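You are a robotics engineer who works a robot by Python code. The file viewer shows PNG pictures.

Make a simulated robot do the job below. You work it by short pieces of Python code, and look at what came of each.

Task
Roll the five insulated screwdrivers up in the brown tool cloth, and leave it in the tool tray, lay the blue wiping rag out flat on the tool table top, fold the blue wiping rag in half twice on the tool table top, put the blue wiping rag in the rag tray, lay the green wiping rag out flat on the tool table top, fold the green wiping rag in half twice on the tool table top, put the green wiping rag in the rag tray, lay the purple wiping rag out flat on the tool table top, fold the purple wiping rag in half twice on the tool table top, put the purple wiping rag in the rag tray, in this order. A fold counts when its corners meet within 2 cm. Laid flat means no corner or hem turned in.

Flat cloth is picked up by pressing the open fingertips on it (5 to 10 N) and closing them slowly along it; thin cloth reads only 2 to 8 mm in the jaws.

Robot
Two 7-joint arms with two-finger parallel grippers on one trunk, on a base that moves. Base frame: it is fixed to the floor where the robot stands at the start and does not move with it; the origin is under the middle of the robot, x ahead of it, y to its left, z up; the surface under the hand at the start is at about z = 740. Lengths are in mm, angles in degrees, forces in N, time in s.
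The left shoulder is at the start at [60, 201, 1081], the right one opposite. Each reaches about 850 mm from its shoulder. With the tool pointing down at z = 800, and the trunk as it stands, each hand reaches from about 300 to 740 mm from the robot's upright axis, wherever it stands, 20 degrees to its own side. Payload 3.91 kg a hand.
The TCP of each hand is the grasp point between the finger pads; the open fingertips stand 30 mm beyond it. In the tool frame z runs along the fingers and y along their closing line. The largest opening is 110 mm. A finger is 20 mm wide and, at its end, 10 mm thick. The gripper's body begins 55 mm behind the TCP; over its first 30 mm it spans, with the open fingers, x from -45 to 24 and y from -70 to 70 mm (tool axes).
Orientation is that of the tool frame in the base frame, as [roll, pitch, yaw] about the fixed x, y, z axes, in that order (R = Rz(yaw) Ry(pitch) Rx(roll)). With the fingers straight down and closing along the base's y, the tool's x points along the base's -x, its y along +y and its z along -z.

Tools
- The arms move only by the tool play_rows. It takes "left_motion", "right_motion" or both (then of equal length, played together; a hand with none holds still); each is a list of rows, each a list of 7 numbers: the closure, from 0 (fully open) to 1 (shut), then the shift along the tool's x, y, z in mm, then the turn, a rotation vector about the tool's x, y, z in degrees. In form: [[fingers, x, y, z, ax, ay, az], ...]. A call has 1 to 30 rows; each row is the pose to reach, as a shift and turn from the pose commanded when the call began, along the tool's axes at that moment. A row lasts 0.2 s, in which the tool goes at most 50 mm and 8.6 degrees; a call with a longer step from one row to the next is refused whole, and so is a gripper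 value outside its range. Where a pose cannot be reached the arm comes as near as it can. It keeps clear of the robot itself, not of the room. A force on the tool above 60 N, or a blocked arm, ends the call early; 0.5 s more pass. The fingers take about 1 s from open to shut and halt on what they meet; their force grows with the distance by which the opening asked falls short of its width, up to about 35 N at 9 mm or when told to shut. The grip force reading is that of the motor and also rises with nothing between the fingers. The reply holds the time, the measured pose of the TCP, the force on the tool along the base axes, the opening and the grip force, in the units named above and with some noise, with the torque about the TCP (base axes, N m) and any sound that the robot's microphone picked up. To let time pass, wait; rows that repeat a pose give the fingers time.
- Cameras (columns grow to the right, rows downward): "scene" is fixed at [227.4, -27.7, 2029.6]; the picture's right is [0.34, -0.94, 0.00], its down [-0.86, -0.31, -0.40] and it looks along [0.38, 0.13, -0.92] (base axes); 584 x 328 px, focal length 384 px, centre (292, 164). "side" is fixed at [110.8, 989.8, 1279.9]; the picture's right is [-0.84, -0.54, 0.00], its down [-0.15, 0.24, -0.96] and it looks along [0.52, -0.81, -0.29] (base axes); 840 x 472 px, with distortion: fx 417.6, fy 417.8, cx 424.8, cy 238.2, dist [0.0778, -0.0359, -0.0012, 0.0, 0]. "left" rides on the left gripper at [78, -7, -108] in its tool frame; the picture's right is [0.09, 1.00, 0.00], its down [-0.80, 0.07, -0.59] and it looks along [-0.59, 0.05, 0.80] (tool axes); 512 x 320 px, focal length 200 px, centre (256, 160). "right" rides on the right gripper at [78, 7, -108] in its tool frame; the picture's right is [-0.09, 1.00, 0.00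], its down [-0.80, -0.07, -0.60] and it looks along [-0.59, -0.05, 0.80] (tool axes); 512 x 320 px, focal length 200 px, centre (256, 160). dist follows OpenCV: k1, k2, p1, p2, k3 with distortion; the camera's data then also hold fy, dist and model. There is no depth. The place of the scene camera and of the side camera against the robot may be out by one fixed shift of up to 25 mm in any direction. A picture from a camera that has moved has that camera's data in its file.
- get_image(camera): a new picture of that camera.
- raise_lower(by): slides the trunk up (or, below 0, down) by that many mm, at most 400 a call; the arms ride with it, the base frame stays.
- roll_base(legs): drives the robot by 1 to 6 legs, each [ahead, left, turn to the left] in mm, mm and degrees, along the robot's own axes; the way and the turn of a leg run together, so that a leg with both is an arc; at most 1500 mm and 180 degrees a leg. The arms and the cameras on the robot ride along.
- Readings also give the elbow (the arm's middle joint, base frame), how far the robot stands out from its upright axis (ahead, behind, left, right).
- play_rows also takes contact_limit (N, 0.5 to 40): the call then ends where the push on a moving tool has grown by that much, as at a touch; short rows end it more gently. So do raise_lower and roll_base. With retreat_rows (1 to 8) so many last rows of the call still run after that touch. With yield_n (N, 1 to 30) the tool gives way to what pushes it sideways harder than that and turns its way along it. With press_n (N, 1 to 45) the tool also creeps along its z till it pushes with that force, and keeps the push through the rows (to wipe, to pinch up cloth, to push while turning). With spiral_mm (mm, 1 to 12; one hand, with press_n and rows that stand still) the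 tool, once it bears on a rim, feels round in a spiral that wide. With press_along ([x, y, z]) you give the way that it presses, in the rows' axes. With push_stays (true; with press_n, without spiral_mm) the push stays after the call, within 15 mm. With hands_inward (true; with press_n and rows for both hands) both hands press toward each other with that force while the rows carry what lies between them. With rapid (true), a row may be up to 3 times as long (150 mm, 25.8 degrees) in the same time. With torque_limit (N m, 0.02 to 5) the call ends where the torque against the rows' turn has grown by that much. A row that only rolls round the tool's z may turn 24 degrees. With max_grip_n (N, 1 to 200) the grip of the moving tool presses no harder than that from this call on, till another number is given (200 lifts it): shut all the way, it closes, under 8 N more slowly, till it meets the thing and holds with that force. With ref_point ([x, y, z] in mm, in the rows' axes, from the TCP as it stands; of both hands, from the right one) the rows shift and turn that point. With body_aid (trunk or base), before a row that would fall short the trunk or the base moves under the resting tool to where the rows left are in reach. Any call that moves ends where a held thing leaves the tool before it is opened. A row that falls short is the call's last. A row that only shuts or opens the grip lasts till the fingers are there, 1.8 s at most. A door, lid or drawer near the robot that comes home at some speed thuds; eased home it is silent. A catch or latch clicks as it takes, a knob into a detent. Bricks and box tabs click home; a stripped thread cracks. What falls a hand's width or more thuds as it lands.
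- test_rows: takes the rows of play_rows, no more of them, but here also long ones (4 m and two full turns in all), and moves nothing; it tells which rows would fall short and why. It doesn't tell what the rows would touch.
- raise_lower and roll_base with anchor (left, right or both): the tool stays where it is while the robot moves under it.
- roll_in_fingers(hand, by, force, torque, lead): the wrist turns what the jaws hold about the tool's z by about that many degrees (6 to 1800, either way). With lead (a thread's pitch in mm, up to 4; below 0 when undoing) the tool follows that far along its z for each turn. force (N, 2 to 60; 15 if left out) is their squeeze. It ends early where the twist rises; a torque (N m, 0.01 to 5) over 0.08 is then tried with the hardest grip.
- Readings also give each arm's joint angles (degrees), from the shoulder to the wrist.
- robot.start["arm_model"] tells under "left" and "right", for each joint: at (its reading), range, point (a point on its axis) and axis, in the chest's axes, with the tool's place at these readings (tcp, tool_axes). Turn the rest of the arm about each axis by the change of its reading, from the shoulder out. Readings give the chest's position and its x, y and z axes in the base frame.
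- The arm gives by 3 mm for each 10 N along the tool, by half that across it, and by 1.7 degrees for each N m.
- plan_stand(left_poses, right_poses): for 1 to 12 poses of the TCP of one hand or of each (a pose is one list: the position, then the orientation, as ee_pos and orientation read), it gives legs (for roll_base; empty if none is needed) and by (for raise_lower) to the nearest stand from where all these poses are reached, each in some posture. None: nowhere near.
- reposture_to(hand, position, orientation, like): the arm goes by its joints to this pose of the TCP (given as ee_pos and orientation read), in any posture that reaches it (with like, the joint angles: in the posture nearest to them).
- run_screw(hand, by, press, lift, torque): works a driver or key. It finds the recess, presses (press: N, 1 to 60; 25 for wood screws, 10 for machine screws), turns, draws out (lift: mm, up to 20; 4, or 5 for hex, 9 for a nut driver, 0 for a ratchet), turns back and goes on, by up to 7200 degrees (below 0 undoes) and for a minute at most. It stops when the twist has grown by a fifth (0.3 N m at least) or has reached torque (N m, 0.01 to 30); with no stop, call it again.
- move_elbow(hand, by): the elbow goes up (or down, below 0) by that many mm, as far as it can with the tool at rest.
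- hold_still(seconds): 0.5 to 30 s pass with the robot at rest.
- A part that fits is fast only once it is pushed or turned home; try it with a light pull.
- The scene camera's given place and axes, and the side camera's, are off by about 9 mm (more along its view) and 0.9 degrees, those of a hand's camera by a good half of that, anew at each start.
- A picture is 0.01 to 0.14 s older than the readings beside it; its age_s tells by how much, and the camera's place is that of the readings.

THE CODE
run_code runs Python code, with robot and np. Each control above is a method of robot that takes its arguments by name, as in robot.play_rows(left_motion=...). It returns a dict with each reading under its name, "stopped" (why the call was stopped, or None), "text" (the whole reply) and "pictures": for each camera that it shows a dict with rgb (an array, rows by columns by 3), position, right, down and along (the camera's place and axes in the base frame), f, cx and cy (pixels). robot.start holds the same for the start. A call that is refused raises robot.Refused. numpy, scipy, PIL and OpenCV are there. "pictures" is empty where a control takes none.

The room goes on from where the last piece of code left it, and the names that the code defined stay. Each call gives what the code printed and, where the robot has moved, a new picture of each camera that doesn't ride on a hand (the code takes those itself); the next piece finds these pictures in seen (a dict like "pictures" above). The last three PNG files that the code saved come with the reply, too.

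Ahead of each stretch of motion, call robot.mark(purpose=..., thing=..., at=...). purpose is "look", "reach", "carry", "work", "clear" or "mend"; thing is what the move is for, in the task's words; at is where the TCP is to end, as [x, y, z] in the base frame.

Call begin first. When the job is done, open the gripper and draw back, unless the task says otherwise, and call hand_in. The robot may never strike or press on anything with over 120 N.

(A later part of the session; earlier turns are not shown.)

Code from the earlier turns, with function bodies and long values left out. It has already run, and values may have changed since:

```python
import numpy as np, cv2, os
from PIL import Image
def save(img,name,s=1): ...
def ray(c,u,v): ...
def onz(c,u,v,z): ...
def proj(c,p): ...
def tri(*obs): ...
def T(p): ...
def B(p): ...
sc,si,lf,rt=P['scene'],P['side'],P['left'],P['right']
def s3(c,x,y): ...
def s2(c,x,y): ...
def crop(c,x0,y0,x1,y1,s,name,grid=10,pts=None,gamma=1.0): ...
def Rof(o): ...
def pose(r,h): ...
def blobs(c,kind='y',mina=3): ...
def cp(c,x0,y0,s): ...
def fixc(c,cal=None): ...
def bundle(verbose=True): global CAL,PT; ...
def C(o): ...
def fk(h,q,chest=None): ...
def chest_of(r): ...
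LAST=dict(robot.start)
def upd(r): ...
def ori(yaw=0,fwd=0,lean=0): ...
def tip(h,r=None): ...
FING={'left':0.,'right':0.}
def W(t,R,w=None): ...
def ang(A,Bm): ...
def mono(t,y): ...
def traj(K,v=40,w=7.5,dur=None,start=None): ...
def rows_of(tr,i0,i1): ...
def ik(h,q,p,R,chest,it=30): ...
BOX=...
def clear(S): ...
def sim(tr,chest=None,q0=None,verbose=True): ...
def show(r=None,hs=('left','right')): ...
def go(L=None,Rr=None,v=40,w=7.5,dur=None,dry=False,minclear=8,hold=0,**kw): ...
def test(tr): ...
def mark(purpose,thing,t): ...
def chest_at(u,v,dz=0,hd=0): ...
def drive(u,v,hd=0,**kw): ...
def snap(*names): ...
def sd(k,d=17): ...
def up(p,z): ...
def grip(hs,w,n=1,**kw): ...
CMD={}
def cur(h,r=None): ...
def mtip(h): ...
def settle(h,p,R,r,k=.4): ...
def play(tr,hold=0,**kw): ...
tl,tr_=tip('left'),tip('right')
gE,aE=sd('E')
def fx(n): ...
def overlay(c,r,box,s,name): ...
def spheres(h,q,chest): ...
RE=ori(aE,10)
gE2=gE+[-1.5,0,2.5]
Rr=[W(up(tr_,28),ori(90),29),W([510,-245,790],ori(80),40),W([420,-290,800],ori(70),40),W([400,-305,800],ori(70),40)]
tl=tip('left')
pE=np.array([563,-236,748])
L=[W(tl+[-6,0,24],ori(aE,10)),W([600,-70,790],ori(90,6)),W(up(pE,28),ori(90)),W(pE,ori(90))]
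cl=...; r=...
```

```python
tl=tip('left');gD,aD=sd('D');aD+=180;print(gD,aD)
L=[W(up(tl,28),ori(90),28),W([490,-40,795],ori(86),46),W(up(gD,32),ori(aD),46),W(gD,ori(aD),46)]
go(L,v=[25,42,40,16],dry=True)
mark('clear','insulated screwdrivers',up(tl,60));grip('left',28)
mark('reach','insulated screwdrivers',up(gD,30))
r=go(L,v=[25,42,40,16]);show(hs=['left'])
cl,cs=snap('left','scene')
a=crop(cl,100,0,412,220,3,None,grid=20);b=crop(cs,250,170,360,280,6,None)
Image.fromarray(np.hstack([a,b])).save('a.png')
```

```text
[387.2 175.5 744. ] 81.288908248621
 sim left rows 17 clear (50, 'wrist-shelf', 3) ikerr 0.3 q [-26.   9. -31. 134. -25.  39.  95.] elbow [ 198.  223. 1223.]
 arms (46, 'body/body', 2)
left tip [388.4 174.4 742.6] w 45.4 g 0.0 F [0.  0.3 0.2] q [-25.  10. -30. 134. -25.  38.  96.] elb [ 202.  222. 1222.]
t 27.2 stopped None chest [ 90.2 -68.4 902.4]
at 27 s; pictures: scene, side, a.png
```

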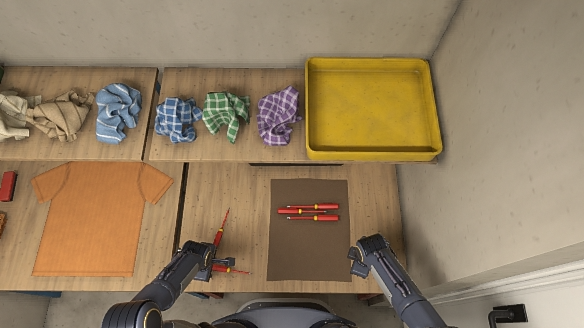

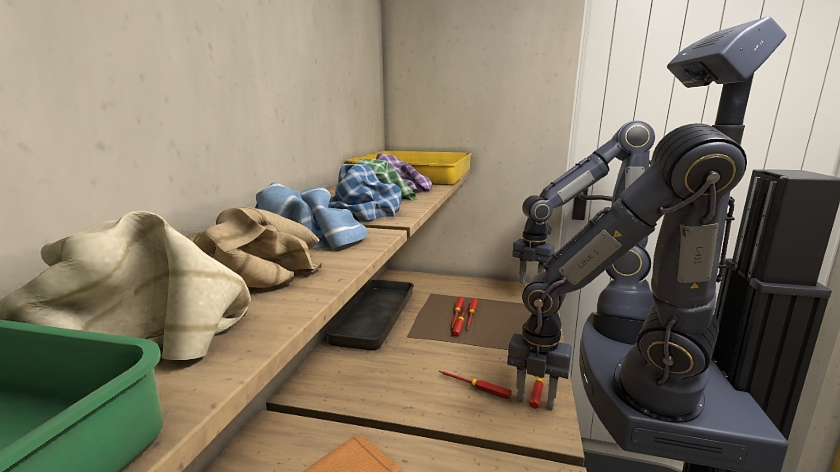

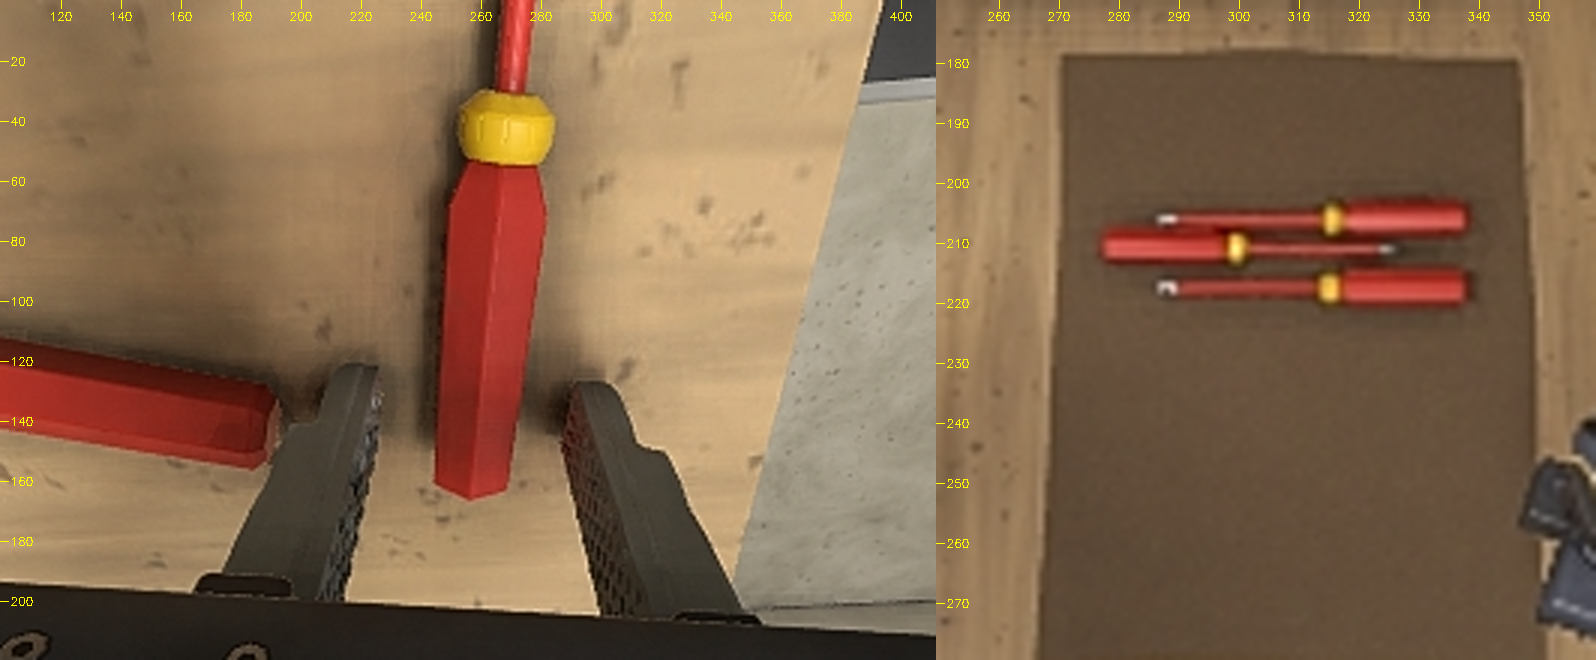

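```python
for x,y in [(299.5,210.7),(315.5,206),(315,217.5),(287,206),(287,217.3),(326,211)]: print(T(onz(cs,x,y,753)))
r=grip('left',0);show(hs=['left'])
tl=tip('left');pD=np.array([618,-60,tl[2]+2.5])
L=[W(up(tl,32),ori(aD)),W([510,50,790],ori(86)),W(up(pD,28),ori(90)),W(pD,ori(90))]
assert 17<r['left_width']<24
mark('carry','insulated screwdrivers',up(pD,30))
r=go(L,v=[25,40,40,14]);show(hs=['left'])
c1=snap('left')
tl=tip('left');gB,aB=sd('B');print(gB,aB)
L=[W(up(tl,28),ori(90),27),W([530,70,795],ori(35),46),W(up(gB,30),ori(aB),46),W(gB,ori(aB),46)]
assert abs(r['left_wrist_force'][2])<5
mark('clear','insulated screwdrivers',up(tl,60));grip('left',27)
mark('reach','insulated screwdrivers',up(gB,30))
r=go(L,v=[25,42,40,16]);show(hs=['left'])
cl,cs=snap('left','scene')
a=crop(cl,150,0,362,220,3,None,grid=20);b=crop(cs,250,170,360,280,6,None)
Image.fromarray(np.hstack([crop(c1,150,0,362,220,3,None,grid=20),a,b])).save('a.png')
```

```text
[ 578.8 -116.8  753. ]
[ 596.3 -172.5  753. ]
[ 555.1 -170.2  753. ]
[595.3 -73.1 753. ]
[554.8 -73.7 753. ]
[ 578.6 -208.7  753. ]
left tip [388.1 174.4 742.4] w 19.8 g 35.1 F [1.1 0.5 0.3] q [-25.  10. -30. 134. -25.  38.  96.] elb [ 202.  222. 1222.]
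t 28.2 stopped None chest [ 90.2 -68.4 902.4]
left tip [616.9 -61.1 744.9] w 19.8 g 35.3 F [ 0.9  0.1 -0.9] q [-34.  54. -17.  76.  -6.  59. 116.] elb [ 378.   58. 1138.]
t 31.6 stopped None chest [ 90.5 -68.7 902.4]
[451.7 168.3 744. ] -15.902531710858572
left tip [452.  168.4 742.2] w 45.3 g 0.0 F [ 0.1 -0.4  0.4] q [ -4.  18.  -6. 122. -27.  43.   3.] elb [ 252.  235. 1206.]
t 36.9 stopped None chest [ 90.3 -68.3 902.4]
at 37 s; pictures: scene, side, a.png
```

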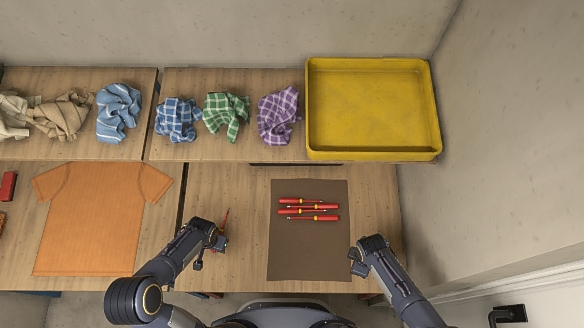

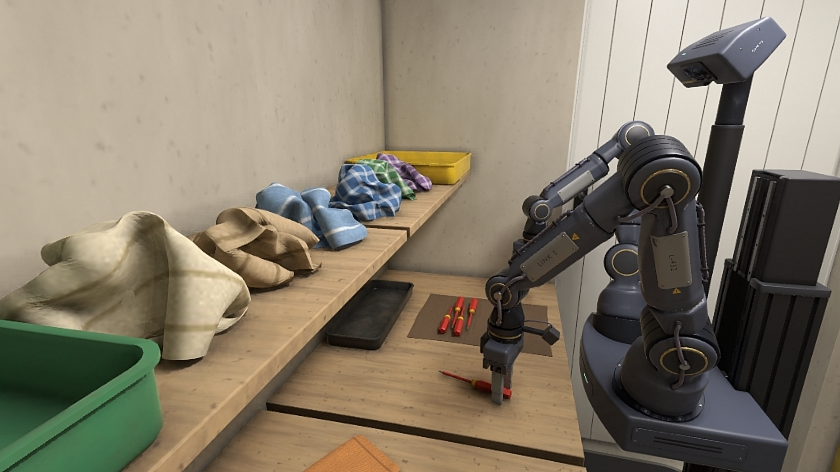

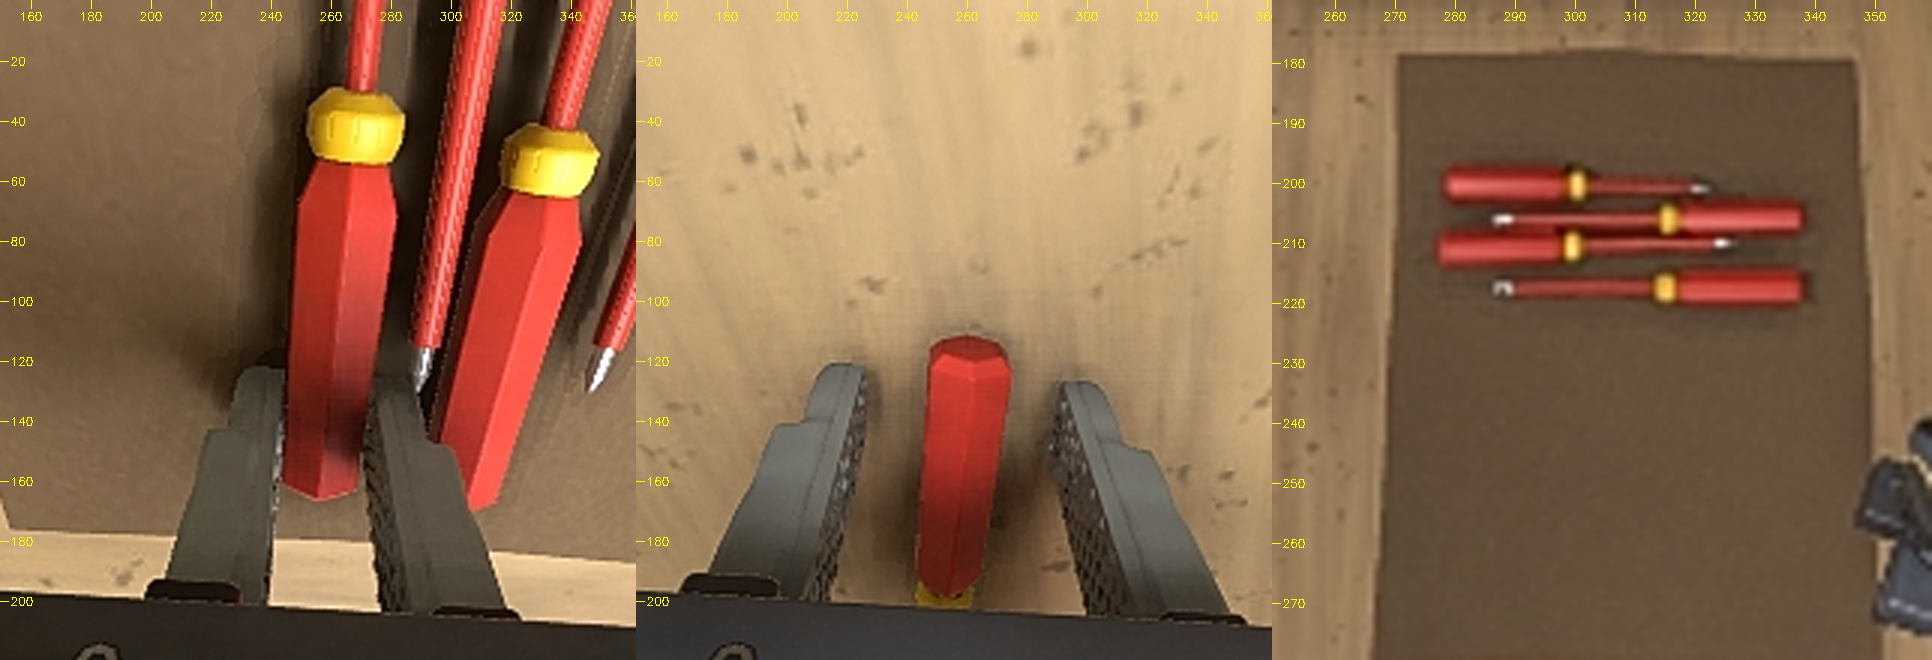

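```python
r=grip('left',0);show(hs=['left'])
tl=tip('left');pB=np.array([540,-58,tl[2]+2.5])
L=[W(up(tl,30),ori(aB-3)),W([500,50,788],ori(-62)),W(up(pB,26),ori(-90)),W(pB,ori(-90))]
assert 17<r['left_width']<24
mark('carry','insulated screwdrivers',up(pB,30))
r=go(L,v=[25,40,40,14]);show(hs=['left'])
cl=snap('left');crop(cl,0,0,512,220,3,'a.png',grid=20)
```

```text
left tip [452.1 168.4 742.2] w 19.5 g 35.0 F [-0.5 -0.4  0.2] q [ -4.  18.  -6. 122. -27.  43.   3.] elb [ 252.  235. 1206.]
t 37.9 stopped None chest [ 90.2 -68.4 902.4]
left tip [542.1 -58.4 742.8] w 19.5 g 35.2 F [-0.1  0.   1.3] q [-18.  45.  14.  94. -33.  56. -39.] elb [ 376.  146. 1153.]
t 41.3 stopped None chest [ 90.4 -68.7 902.4]
at 41 s; pictures: scene, side, a.png
```

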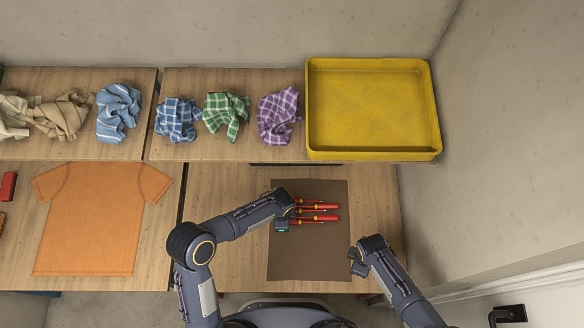

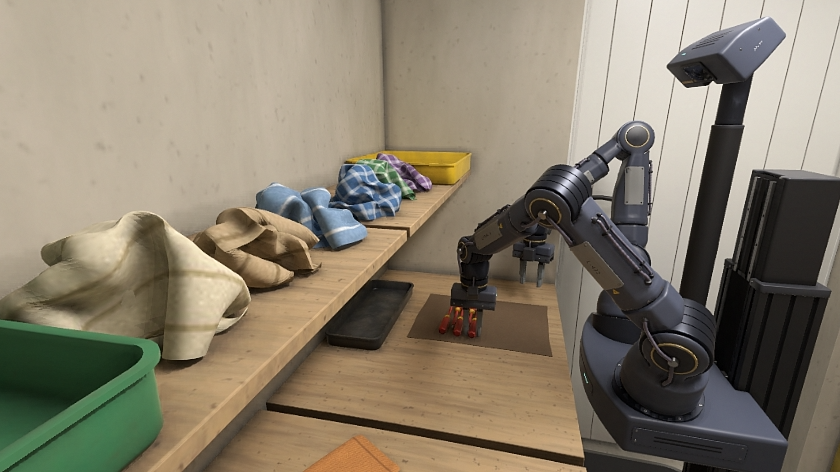

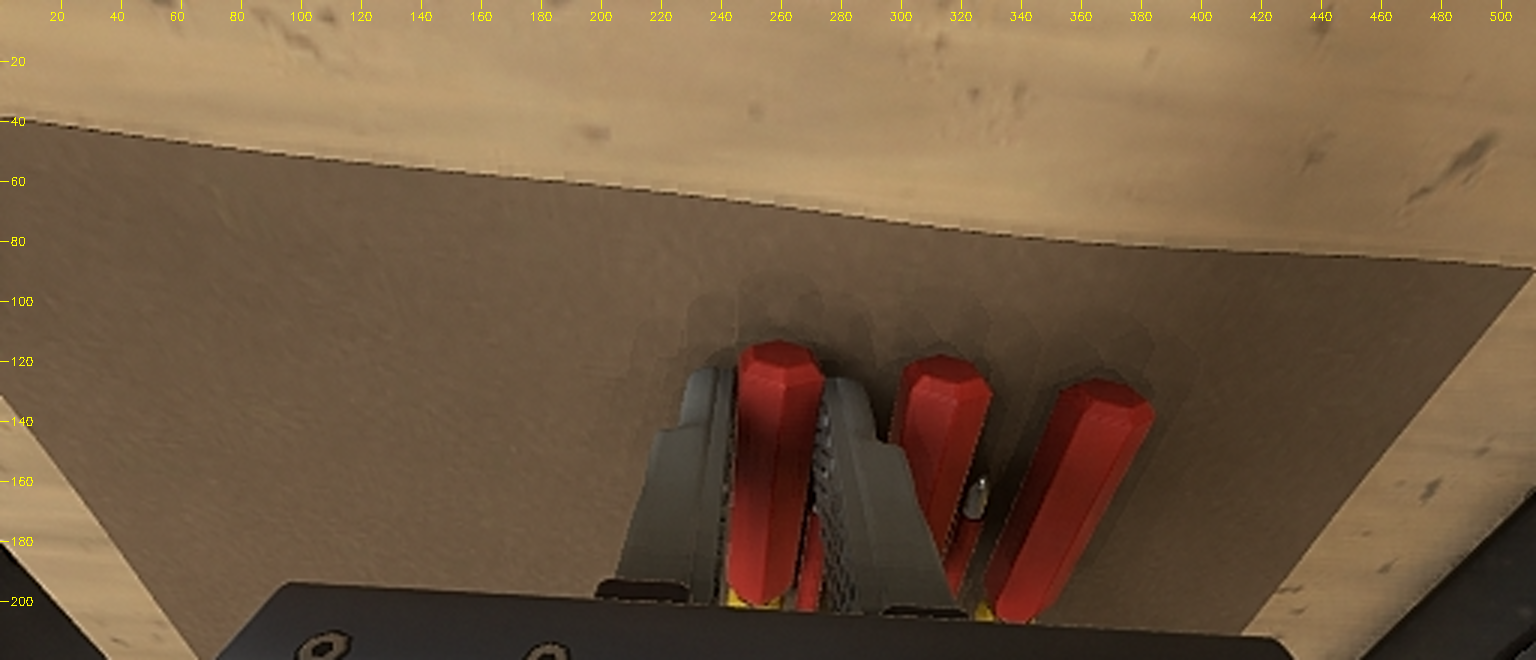

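```python
tl=tip('left');tr_=tip('right')
hl=np.array([674,-72,746.]);hr=np.array([675,-224,746.])
L=[W(up(tl,28),ori(-90),27),W([630,-66,778],ori(-90),36),W(up(hl,18),ori(-90),36),W(hl,ori(-90),36)]
Rr=[W([450,-262,795],ori(72),38),W([610,-226,782],ori(86),36),W(up(hr,18),ori(90),36),W(hr,ori(90),36)]
go(L,Rr,v=[30,40,30,14],dry=True)
mark('clear','insulated screwdrivers',up(tl,60));grip('left',27)
mark('reach','brown tool cloth',up(hl,30))
r=go(L,Rr,v=[30,40,30,14]);show()
def both(s=3,box=(100,0,412,220),name='a.png'):
    cl,cr=snap('left','right')
    Image.fromarray(np.hstack([crop(cl,*box,s,None,grid=20),crop(cr,*box,s,None,grid=20)])).save(name);return cl,cr
cl,cr=both()
```

```text
sim left rows 11 clear (22, 'fore-shelf', 8) ikerr 0.3 q [-17.  63.  14.  58. -32.  72. -53.] elbow [ 436.  106. 1076.]
 sim right rows 11 clear (21, 'upper-wallR', 5) ikerr 0.1 q [  5.  52.  22.  70. -40.  69. -62.] elbow [ 416. -360. 1091.]
 arms (56, 'wrist/wrist', 9)
left tip [671.8 -72.2 747.8] w 35.5 g 0.1 F [-0.1  0.  -0.3] q [-17.  62.  13.  58. -32.  72. -53.] elb [ 434.  102. 1078.]
right tip [ 672.7 -223.8  746.2] w 36.5 g 0.0 F [-0.5 -0.5 -0.7] q [  5.  52.  22.  71. -40.  69. -62.] elb [ 417. -359. 1090.]
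t 45.2 stopped None chest [ 91.3 -69.8 901.8]
at 45 s; pictures: scene, side, a.png
```

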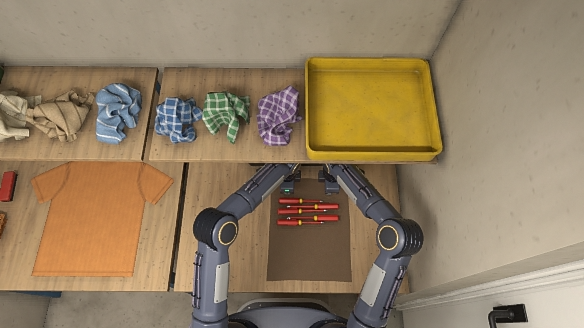

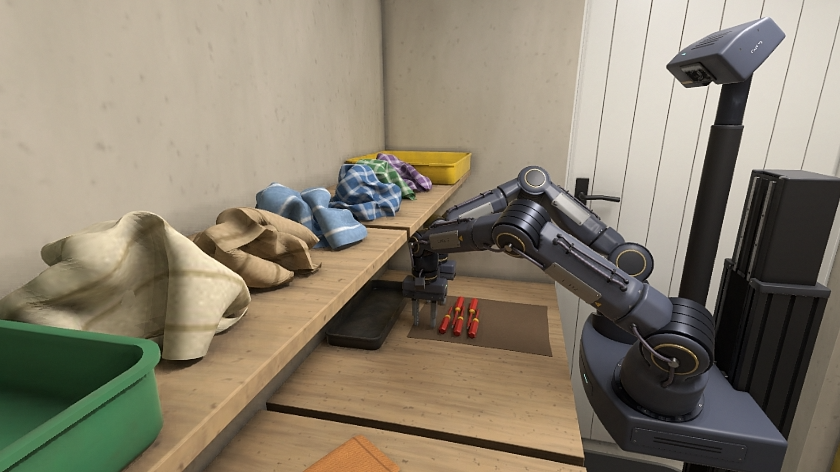

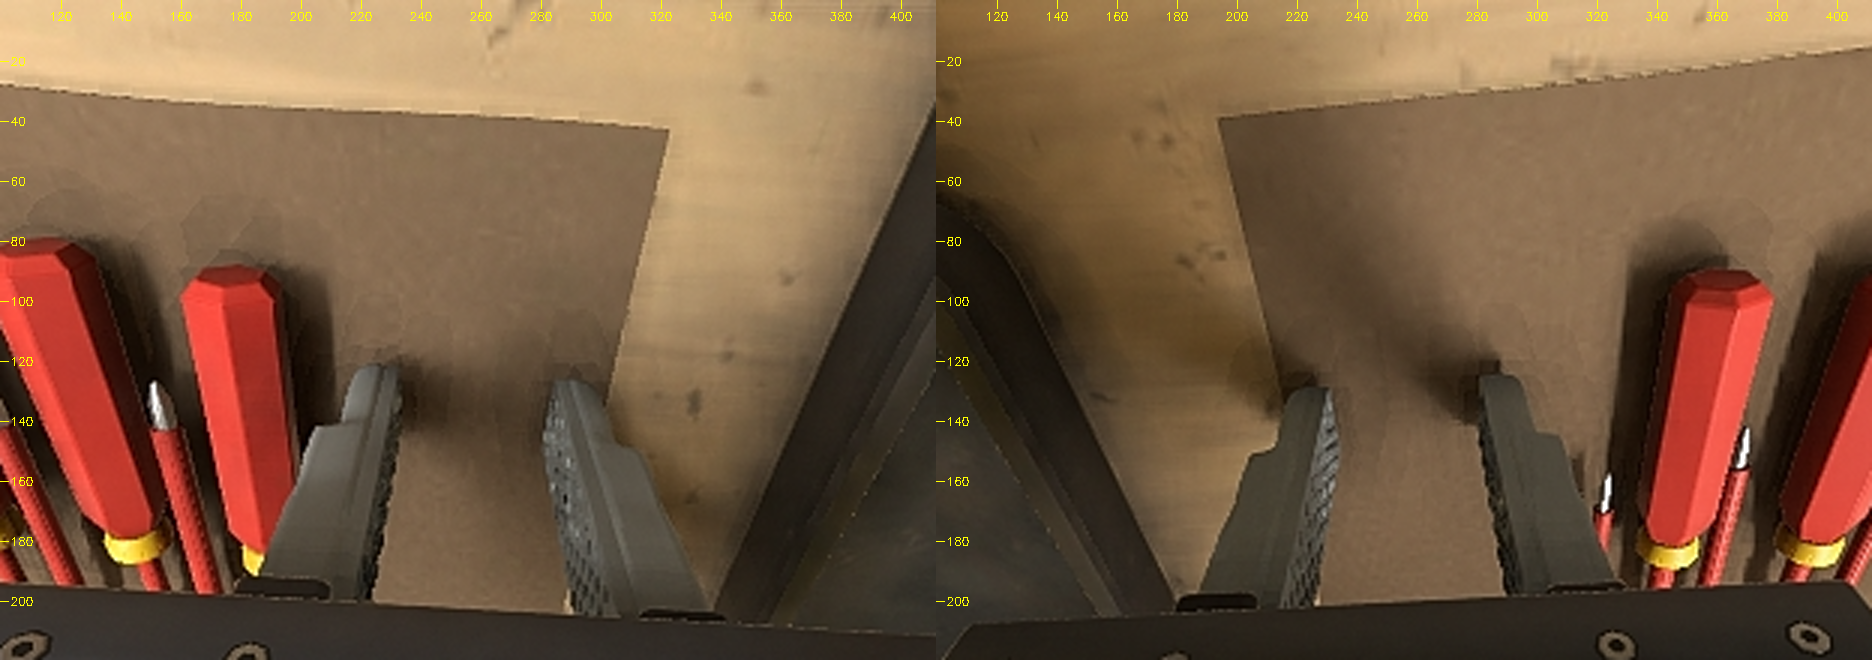

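```python
def pinch(shift,n0=4,n=7,press=7,**kw):
    a={}
    for h,s in shift.items():
        p,R=cur(h);d=R.T@np.array(s,float);f0=FING[h]
        rows=[[f0,0,0,0,0,0,0]]*n0+[[float(f0+(1-f0)*k/n),*[float(x) for x in d*k/n],0,0,0] for k in range(1,n+1)]
        rows+=[rows[-1]]
        a[h+'_motion']=rows
    r=upd(robot.play_rows(press_n=press,**a,**kw))
    for h in shift: FING[h]=1.;CMD[h]=cur(h,r)
    extra=[l for l in r['text'].split('\n') if not any(l.startswith(s) for s in('left_','right_','time','trunk','robot x','stands','chest','left joints','right joints'))]
    print(extra);return r
mark('work','brown tool cloth',[657,-72,770])
r=pinch({'left':[-15,0,0],'right':[-15,0,0]},n0=6);show()
cl,cr=both()
```

```text
[]
left tip [658.2 -73.  741.6] w 2.3 g 35.0 F [ 2.5 -1.4  5. ] q [-17.  60.  13.  64. -32.  69. -51.] elb [ 429.  112. 1089.]
right tip [ 660.1 -222.7  741. ] w 2.5 g 6.0 F [1.6 0.3 6.9] q [  5.  50.  22.  76. -40.  66. -60.] elb [ 408. -368. 1097.]
t 48.4 stopped None chest [ 91.  -69.8 901.8]
at 48 s; pictures: scene, side, a.png
```

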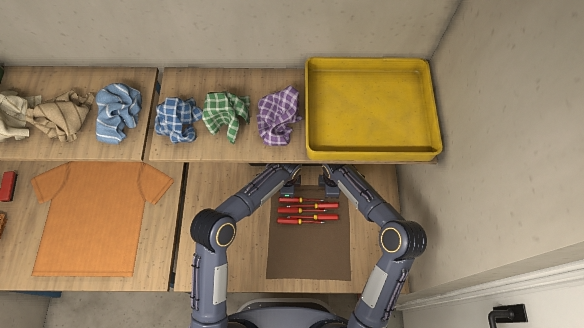

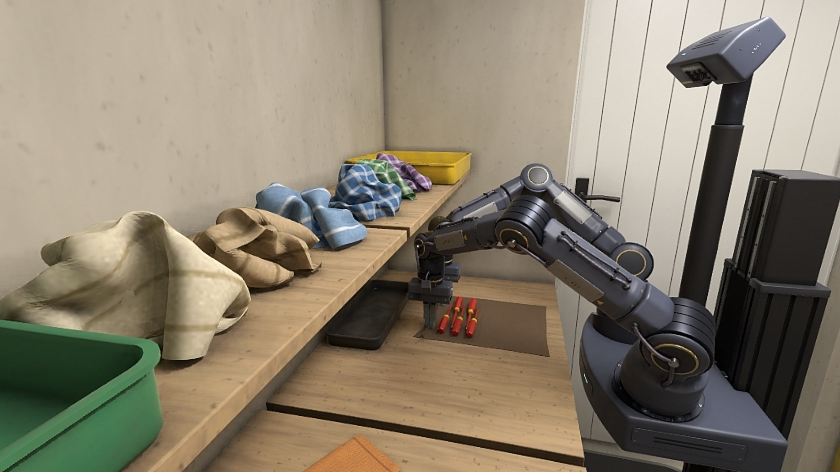

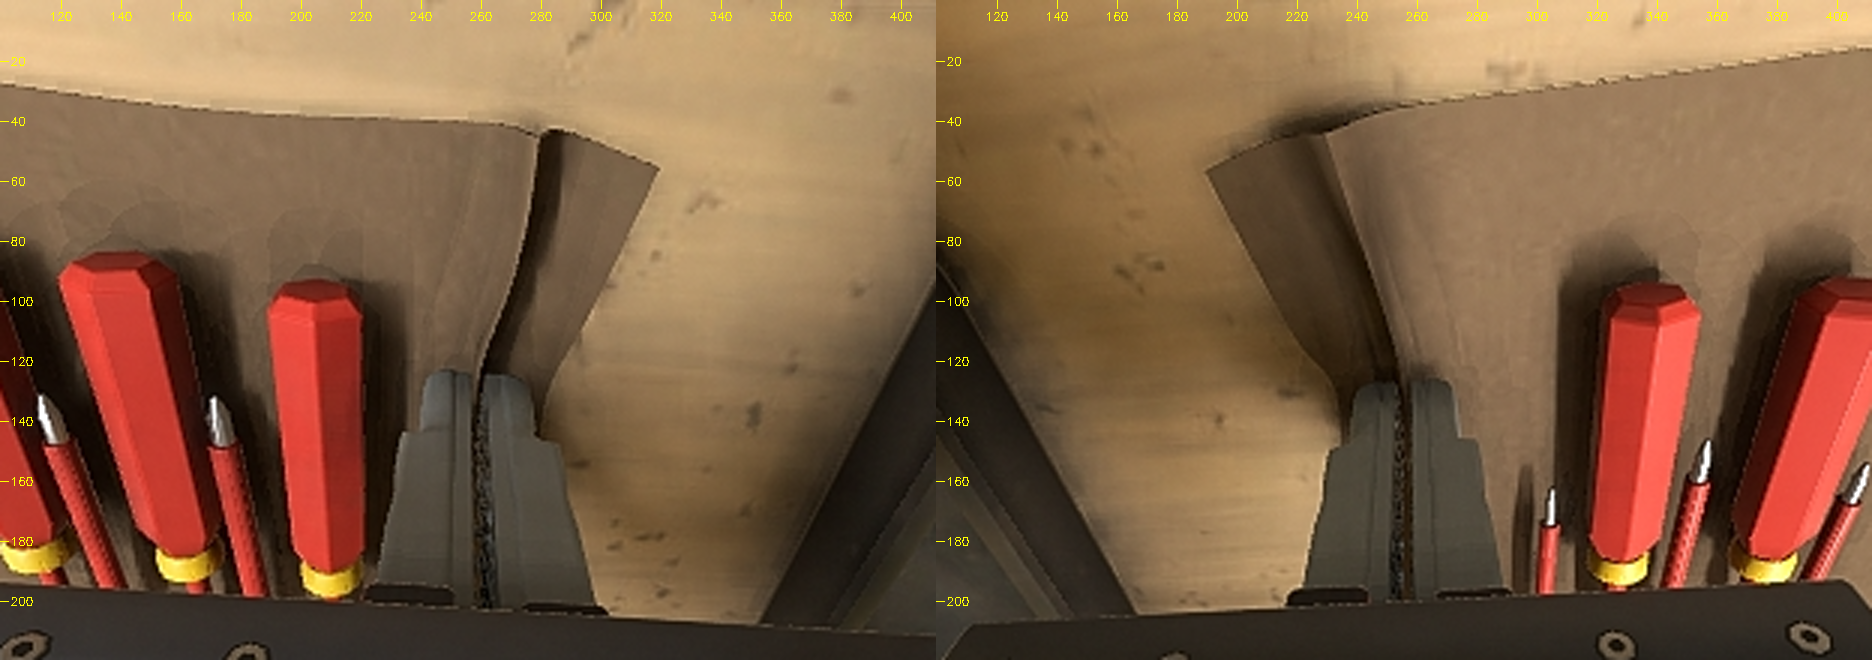

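```python
def arc(v,yaw,pts): return [W([u,v,z],ori(yaw,f)) for u,z,f in pts]
path=[(651,762,2),(626,776,10),(588,777,22),(550,775,32)]
L=arc(-73,-90,path);Rr=arc(-223,90,path)
go(L,Rr,v=12,dry=True)
mark('work','brown tool cloth',[534,-73,800])
r=go(L,Rr,v=12);show()
cl,cr=both()
crop(fx('side') if 0 else snap('side'),400,270,570,370,8,'b.png')
```

```text
sim left rows 13 clear (31, 'fore-shelf', 3) ikerr 0.2 q [-44.  37.  -7. 115. -68.  32.   3.] elbow [ 294.   93. 1204.]
 sim right rows 13 clear (29, 'upper-wallR', 7) ikerr 0.3 q [ -6.  20.   9. 128. -85.  28.  -5.] elbow [ 269. -367. 1203.]
 arms (54, 'wrist/wrist', 2)
left tip [548.9 -73.5 772.9] w 2.3 g 35.2 F [-0.   0.9  0.4] q [-44.  37.  -7. 115. -68.  32.   4.] elb [ 293.   93. 1203.]
right tip [ 549.2 -222.8  773.4] w 2.5 g 6.4 F [-0.5 -0.3  0.5] q [ -7.  21.   8. 127. -84.  28.  -5.] elb [ 272. -368. 1204.]
t 51.5 stopped None chest [ 90.7 -69.8 901.8]
at 52 s; pictures: scene, side, a.png, b.png
```

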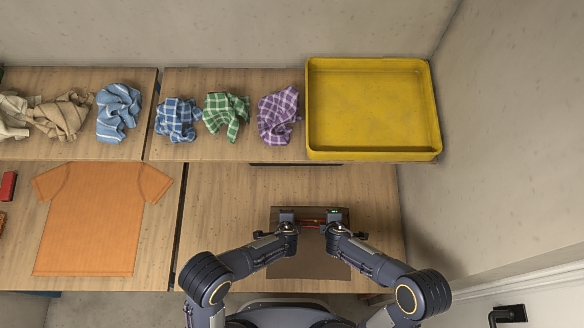

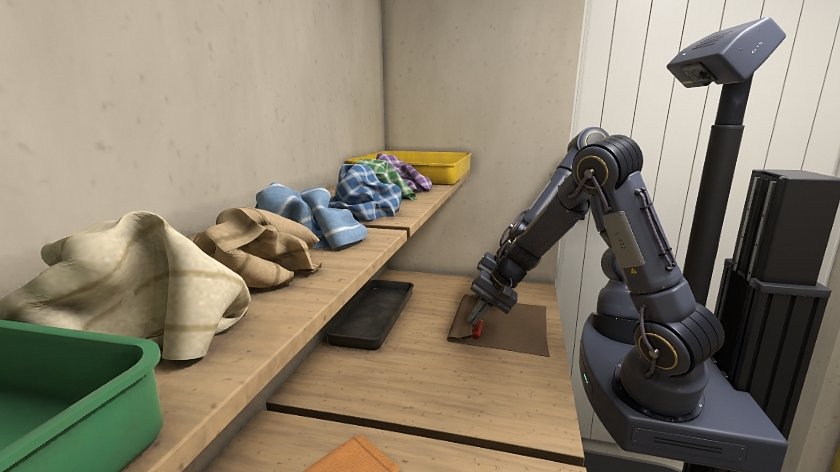

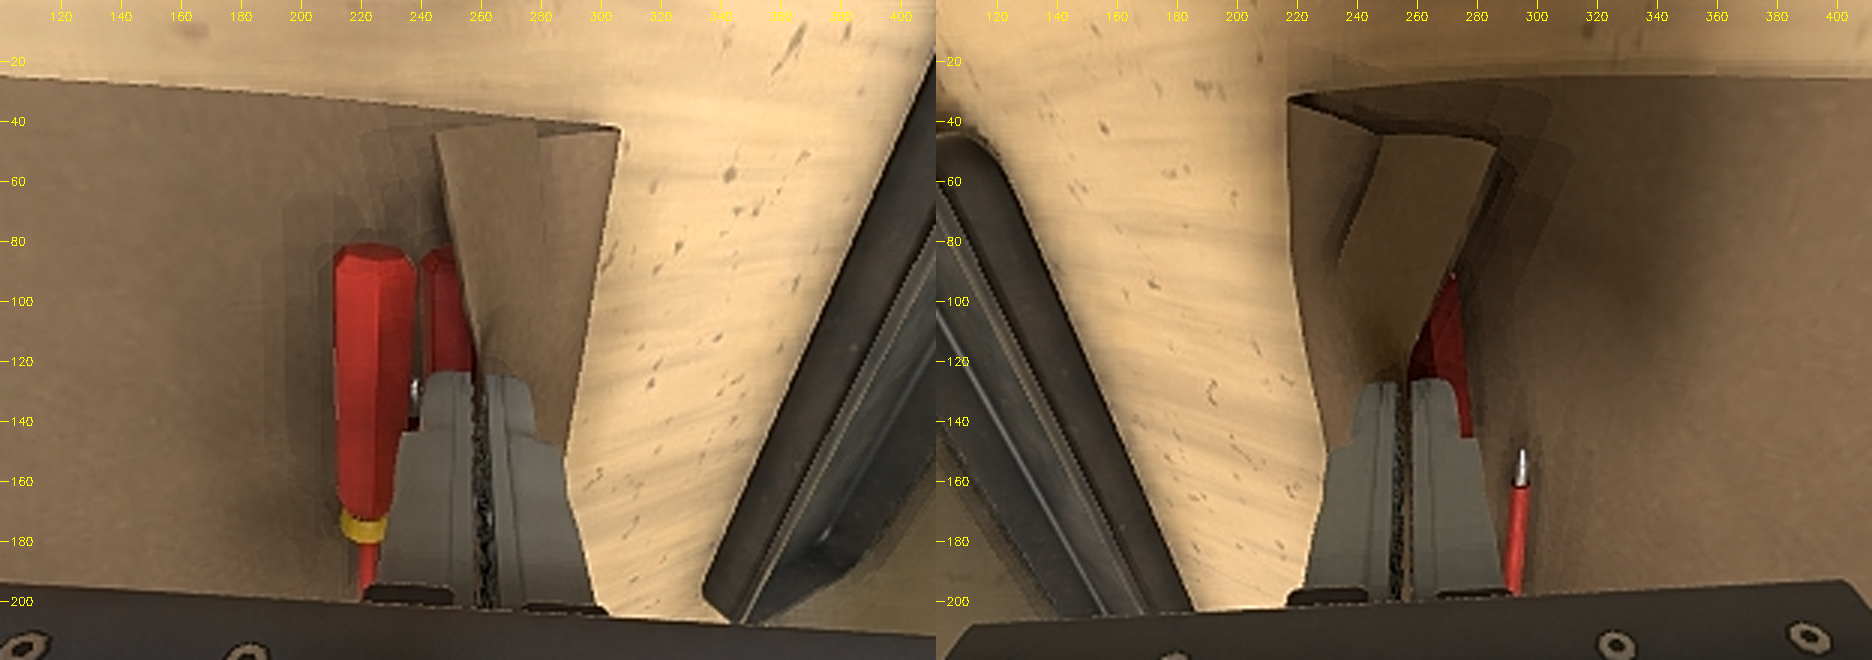

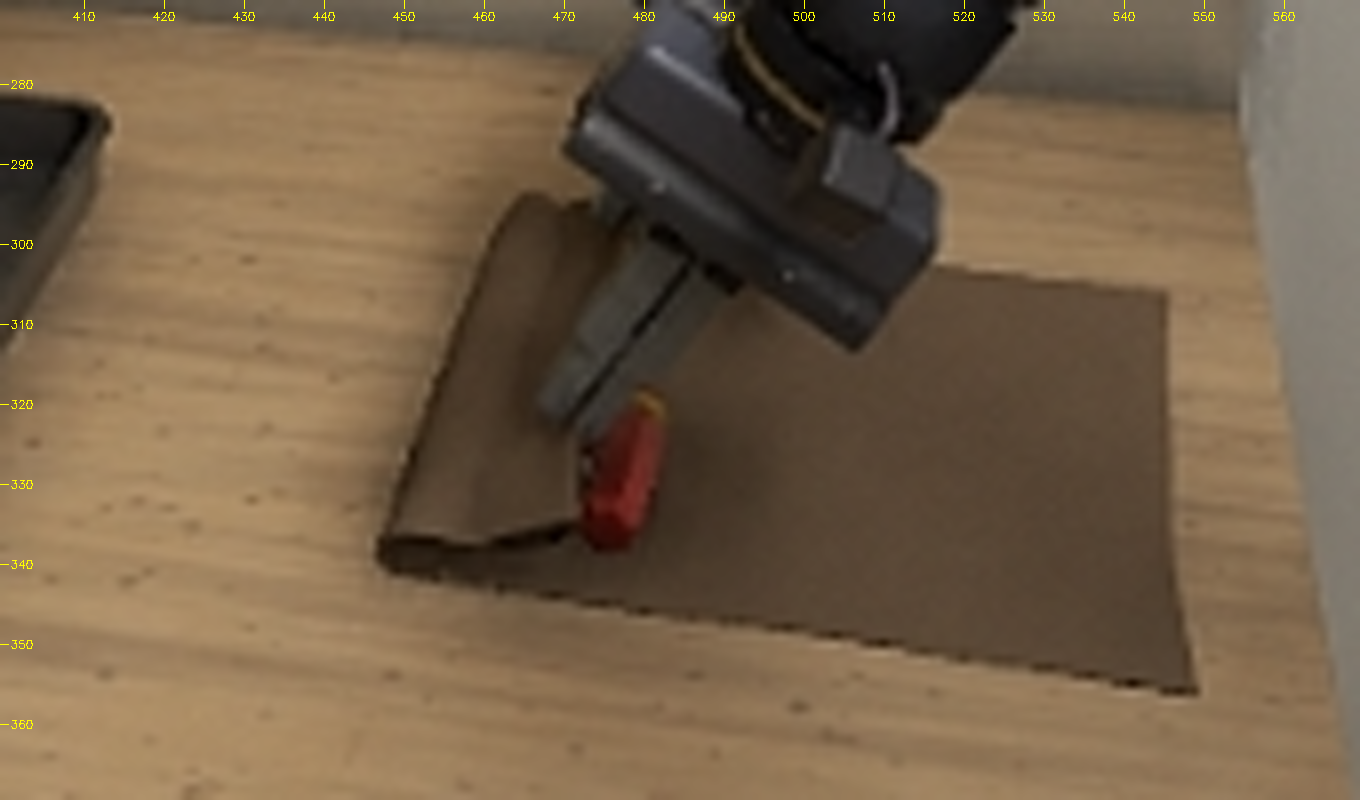

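```python
path=[(525,780,36),(497,778,40)]
L=arc(-73,-90,path);Rr=arc(-223,90,path)
go(L,Rr,v=10,dry=True)
mark('work','brown tool cloth',[478,-73,801])
r=go(L,Rr,v=10);show()
cl,cr=both()
crop(snap('side'),400,270,570,370,8,'b.png')
```

```text
sim left rows 7 clear (60, 'body-table', 7) ikerr 0.1 q [-58.  35. -13. 127. -88.  34.  33.] elbow [ 251.   72. 1217.]
 sim right rows 7 clear (49, 'upper-wallR', 0) ikerr 0.2 q [  -9.   15.   10.  143. -114.   33.   29.] elbow [ 239. -370. 1212.]
 arms (54, 'wrist/wrist', 6)
left tip [495.1 -72.5 775.4] w 2.3 g 35.0 F [-0.2 -0.9 -0.6] q [-58.  35. -12. 127. -88.  34.  33.] elb [ 252.   72. 1218.]
right tip [ 495.8 -223.   777.6] w 2.5 g 6.5 F [-0.1  1.  -0.1] q [  -8.   15.   10.  143. -114.   32.   28.] elb [ 242. -371. 1212.]
t 54.2 stopped None chest [ 90.4 -69.9 902.1]
at 54 s; pictures: scene, side, a.png, b.png
```

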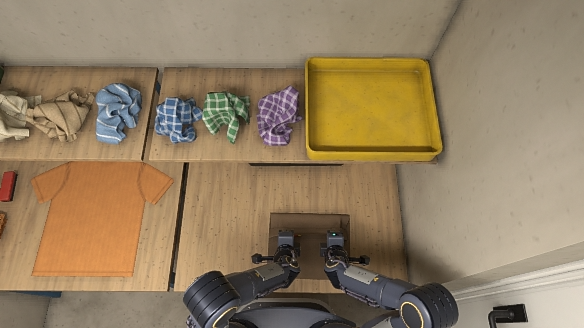

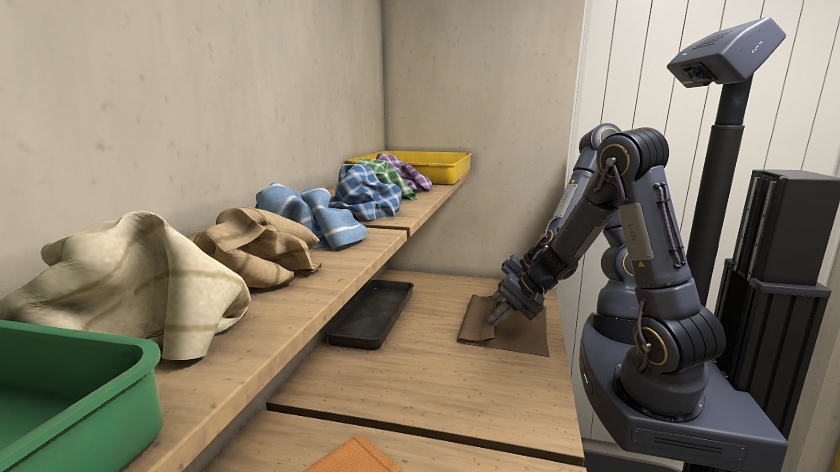

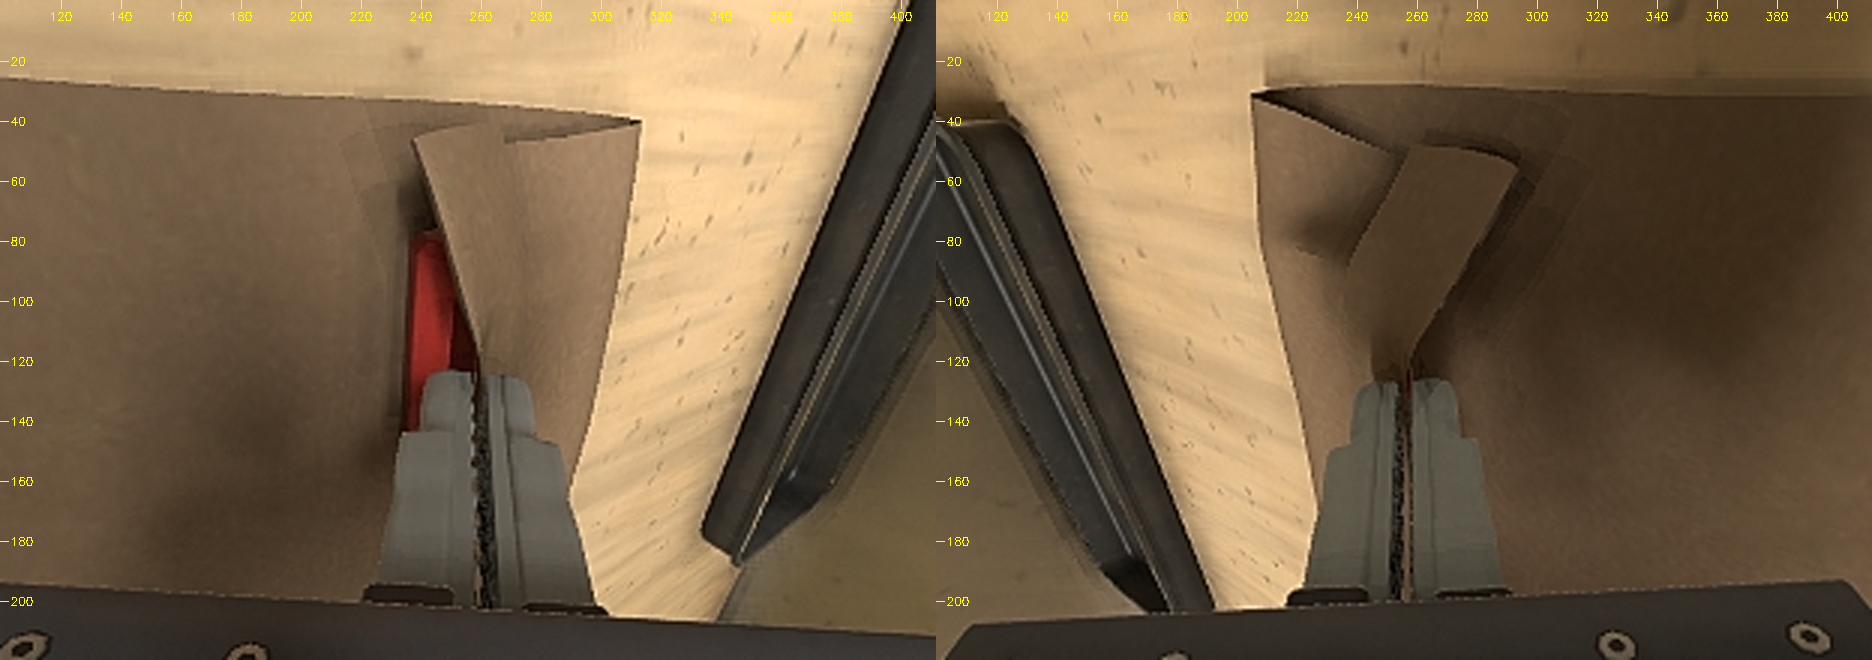

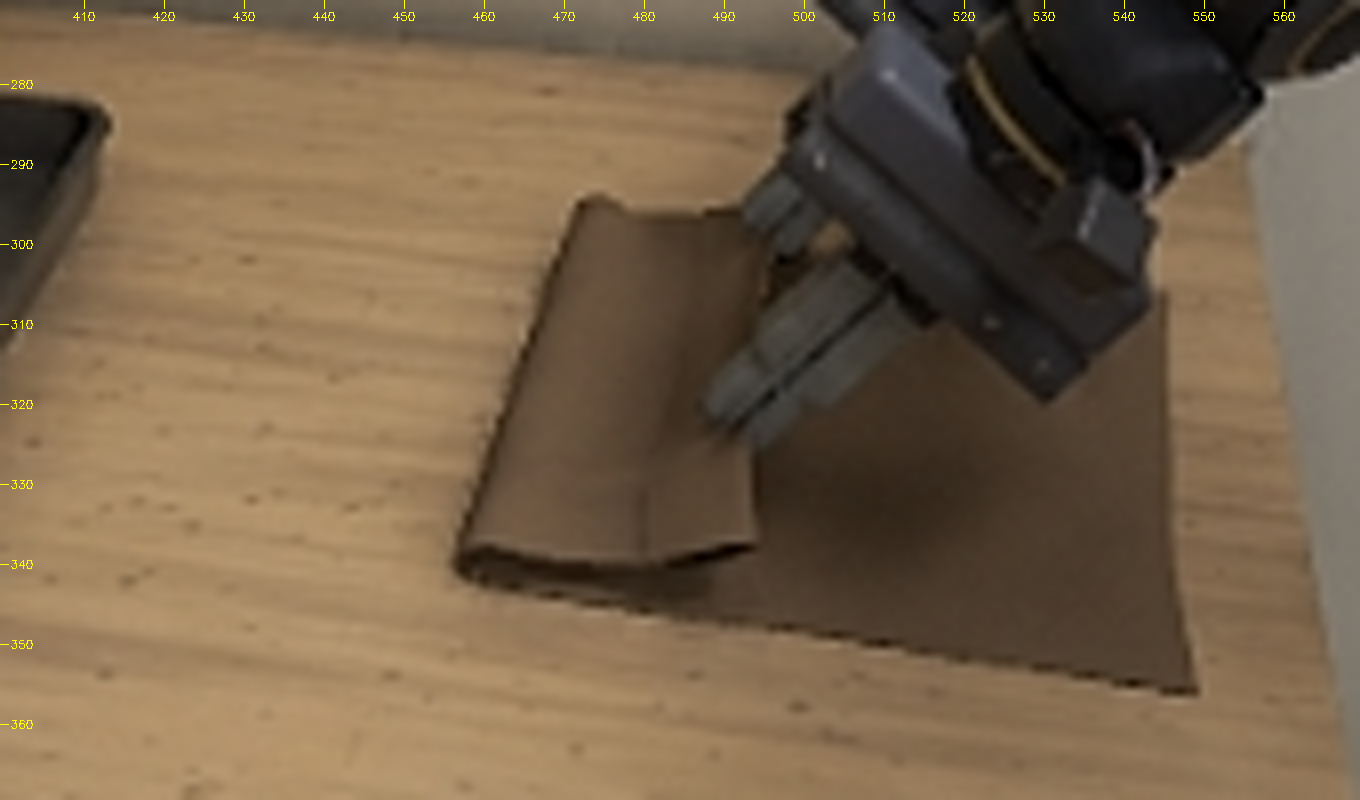

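```python
print('B',T(onz(cl,248,82,753)))
cs=snap('scene');print([T(onz(cs,x,213,753)) for x in(272,348)],[T(onz(cs,x,y,742)) for x,y in[(267,279),(351,279.5)]])
L=[W([488,-73,776],ori(-90,40),44),W([455,-73,785],ori(-90,25),40),W([400,-72,772],ori(-90,3),36)]
Rr=[W([488,-223,777],ori(90,40),44),W([455,-223,785],ori(90,25),40),W([400,-224,772],ori(90,3),36)]
go(L,Rr,v=[10,20,25],dur=[4,0,0],dry=True)
mark('clear','brown tool cloth',[400,-72,802])
r=go(L,Rr,v=[10,20,25],dur=[4,0,0]);show()
cl,cr=both(box=(0,0,512,220),s=2)
cs,cd=snap('scene','side')
crop(cd,420,270,570,370,8,'b.png');crop(cs,255,190,365,295,8,'c.png',gamma=.7)
```

```text
B [505.7 -42.4 753. ]
[array([569.6, -21.6, 753. ]), array([ 572.3, -284.8,  753. ])] [array([350.4, -11.4, 742. ]), array([ 351.5, -285.5,  742. ])]
 sim left rows 10 clear (58, 'body-table', 2) ikerr 0.1 q [-37.  30.   9. 119. -28.  48. -24.] elbow [ 283.  139. 1211.]
 sim right rows 10 clear (58, 'upper-wallR', 0) ikerr 0.2 q [ -5.  11.  15. 132. -32.  46. -46.] elbow [ 215. -380. 1215.]
 arms (54, 'wrist/wrist', 0)
left tip [399.4 -73.  770.5] w 36.0 g 0.1 F [ 0.1 -0.9 -0.7] q [-36.  30.  10. 119. -29.  48. -23.] elb [ 286.  141. 1212.]
right tip [ 398.6 -222.7  770.3] w 35.6 g 0.1 F [-0.3 -0.1  0.2] q [ -5.  11.  15. 133. -33.  46. -45.] elb [ 216. -376. 1213.]
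t 58.1 stopped None chest [ 90.5 -70.  902.1]
at 58 s; pictures: scene, side, b.png, c.png
```

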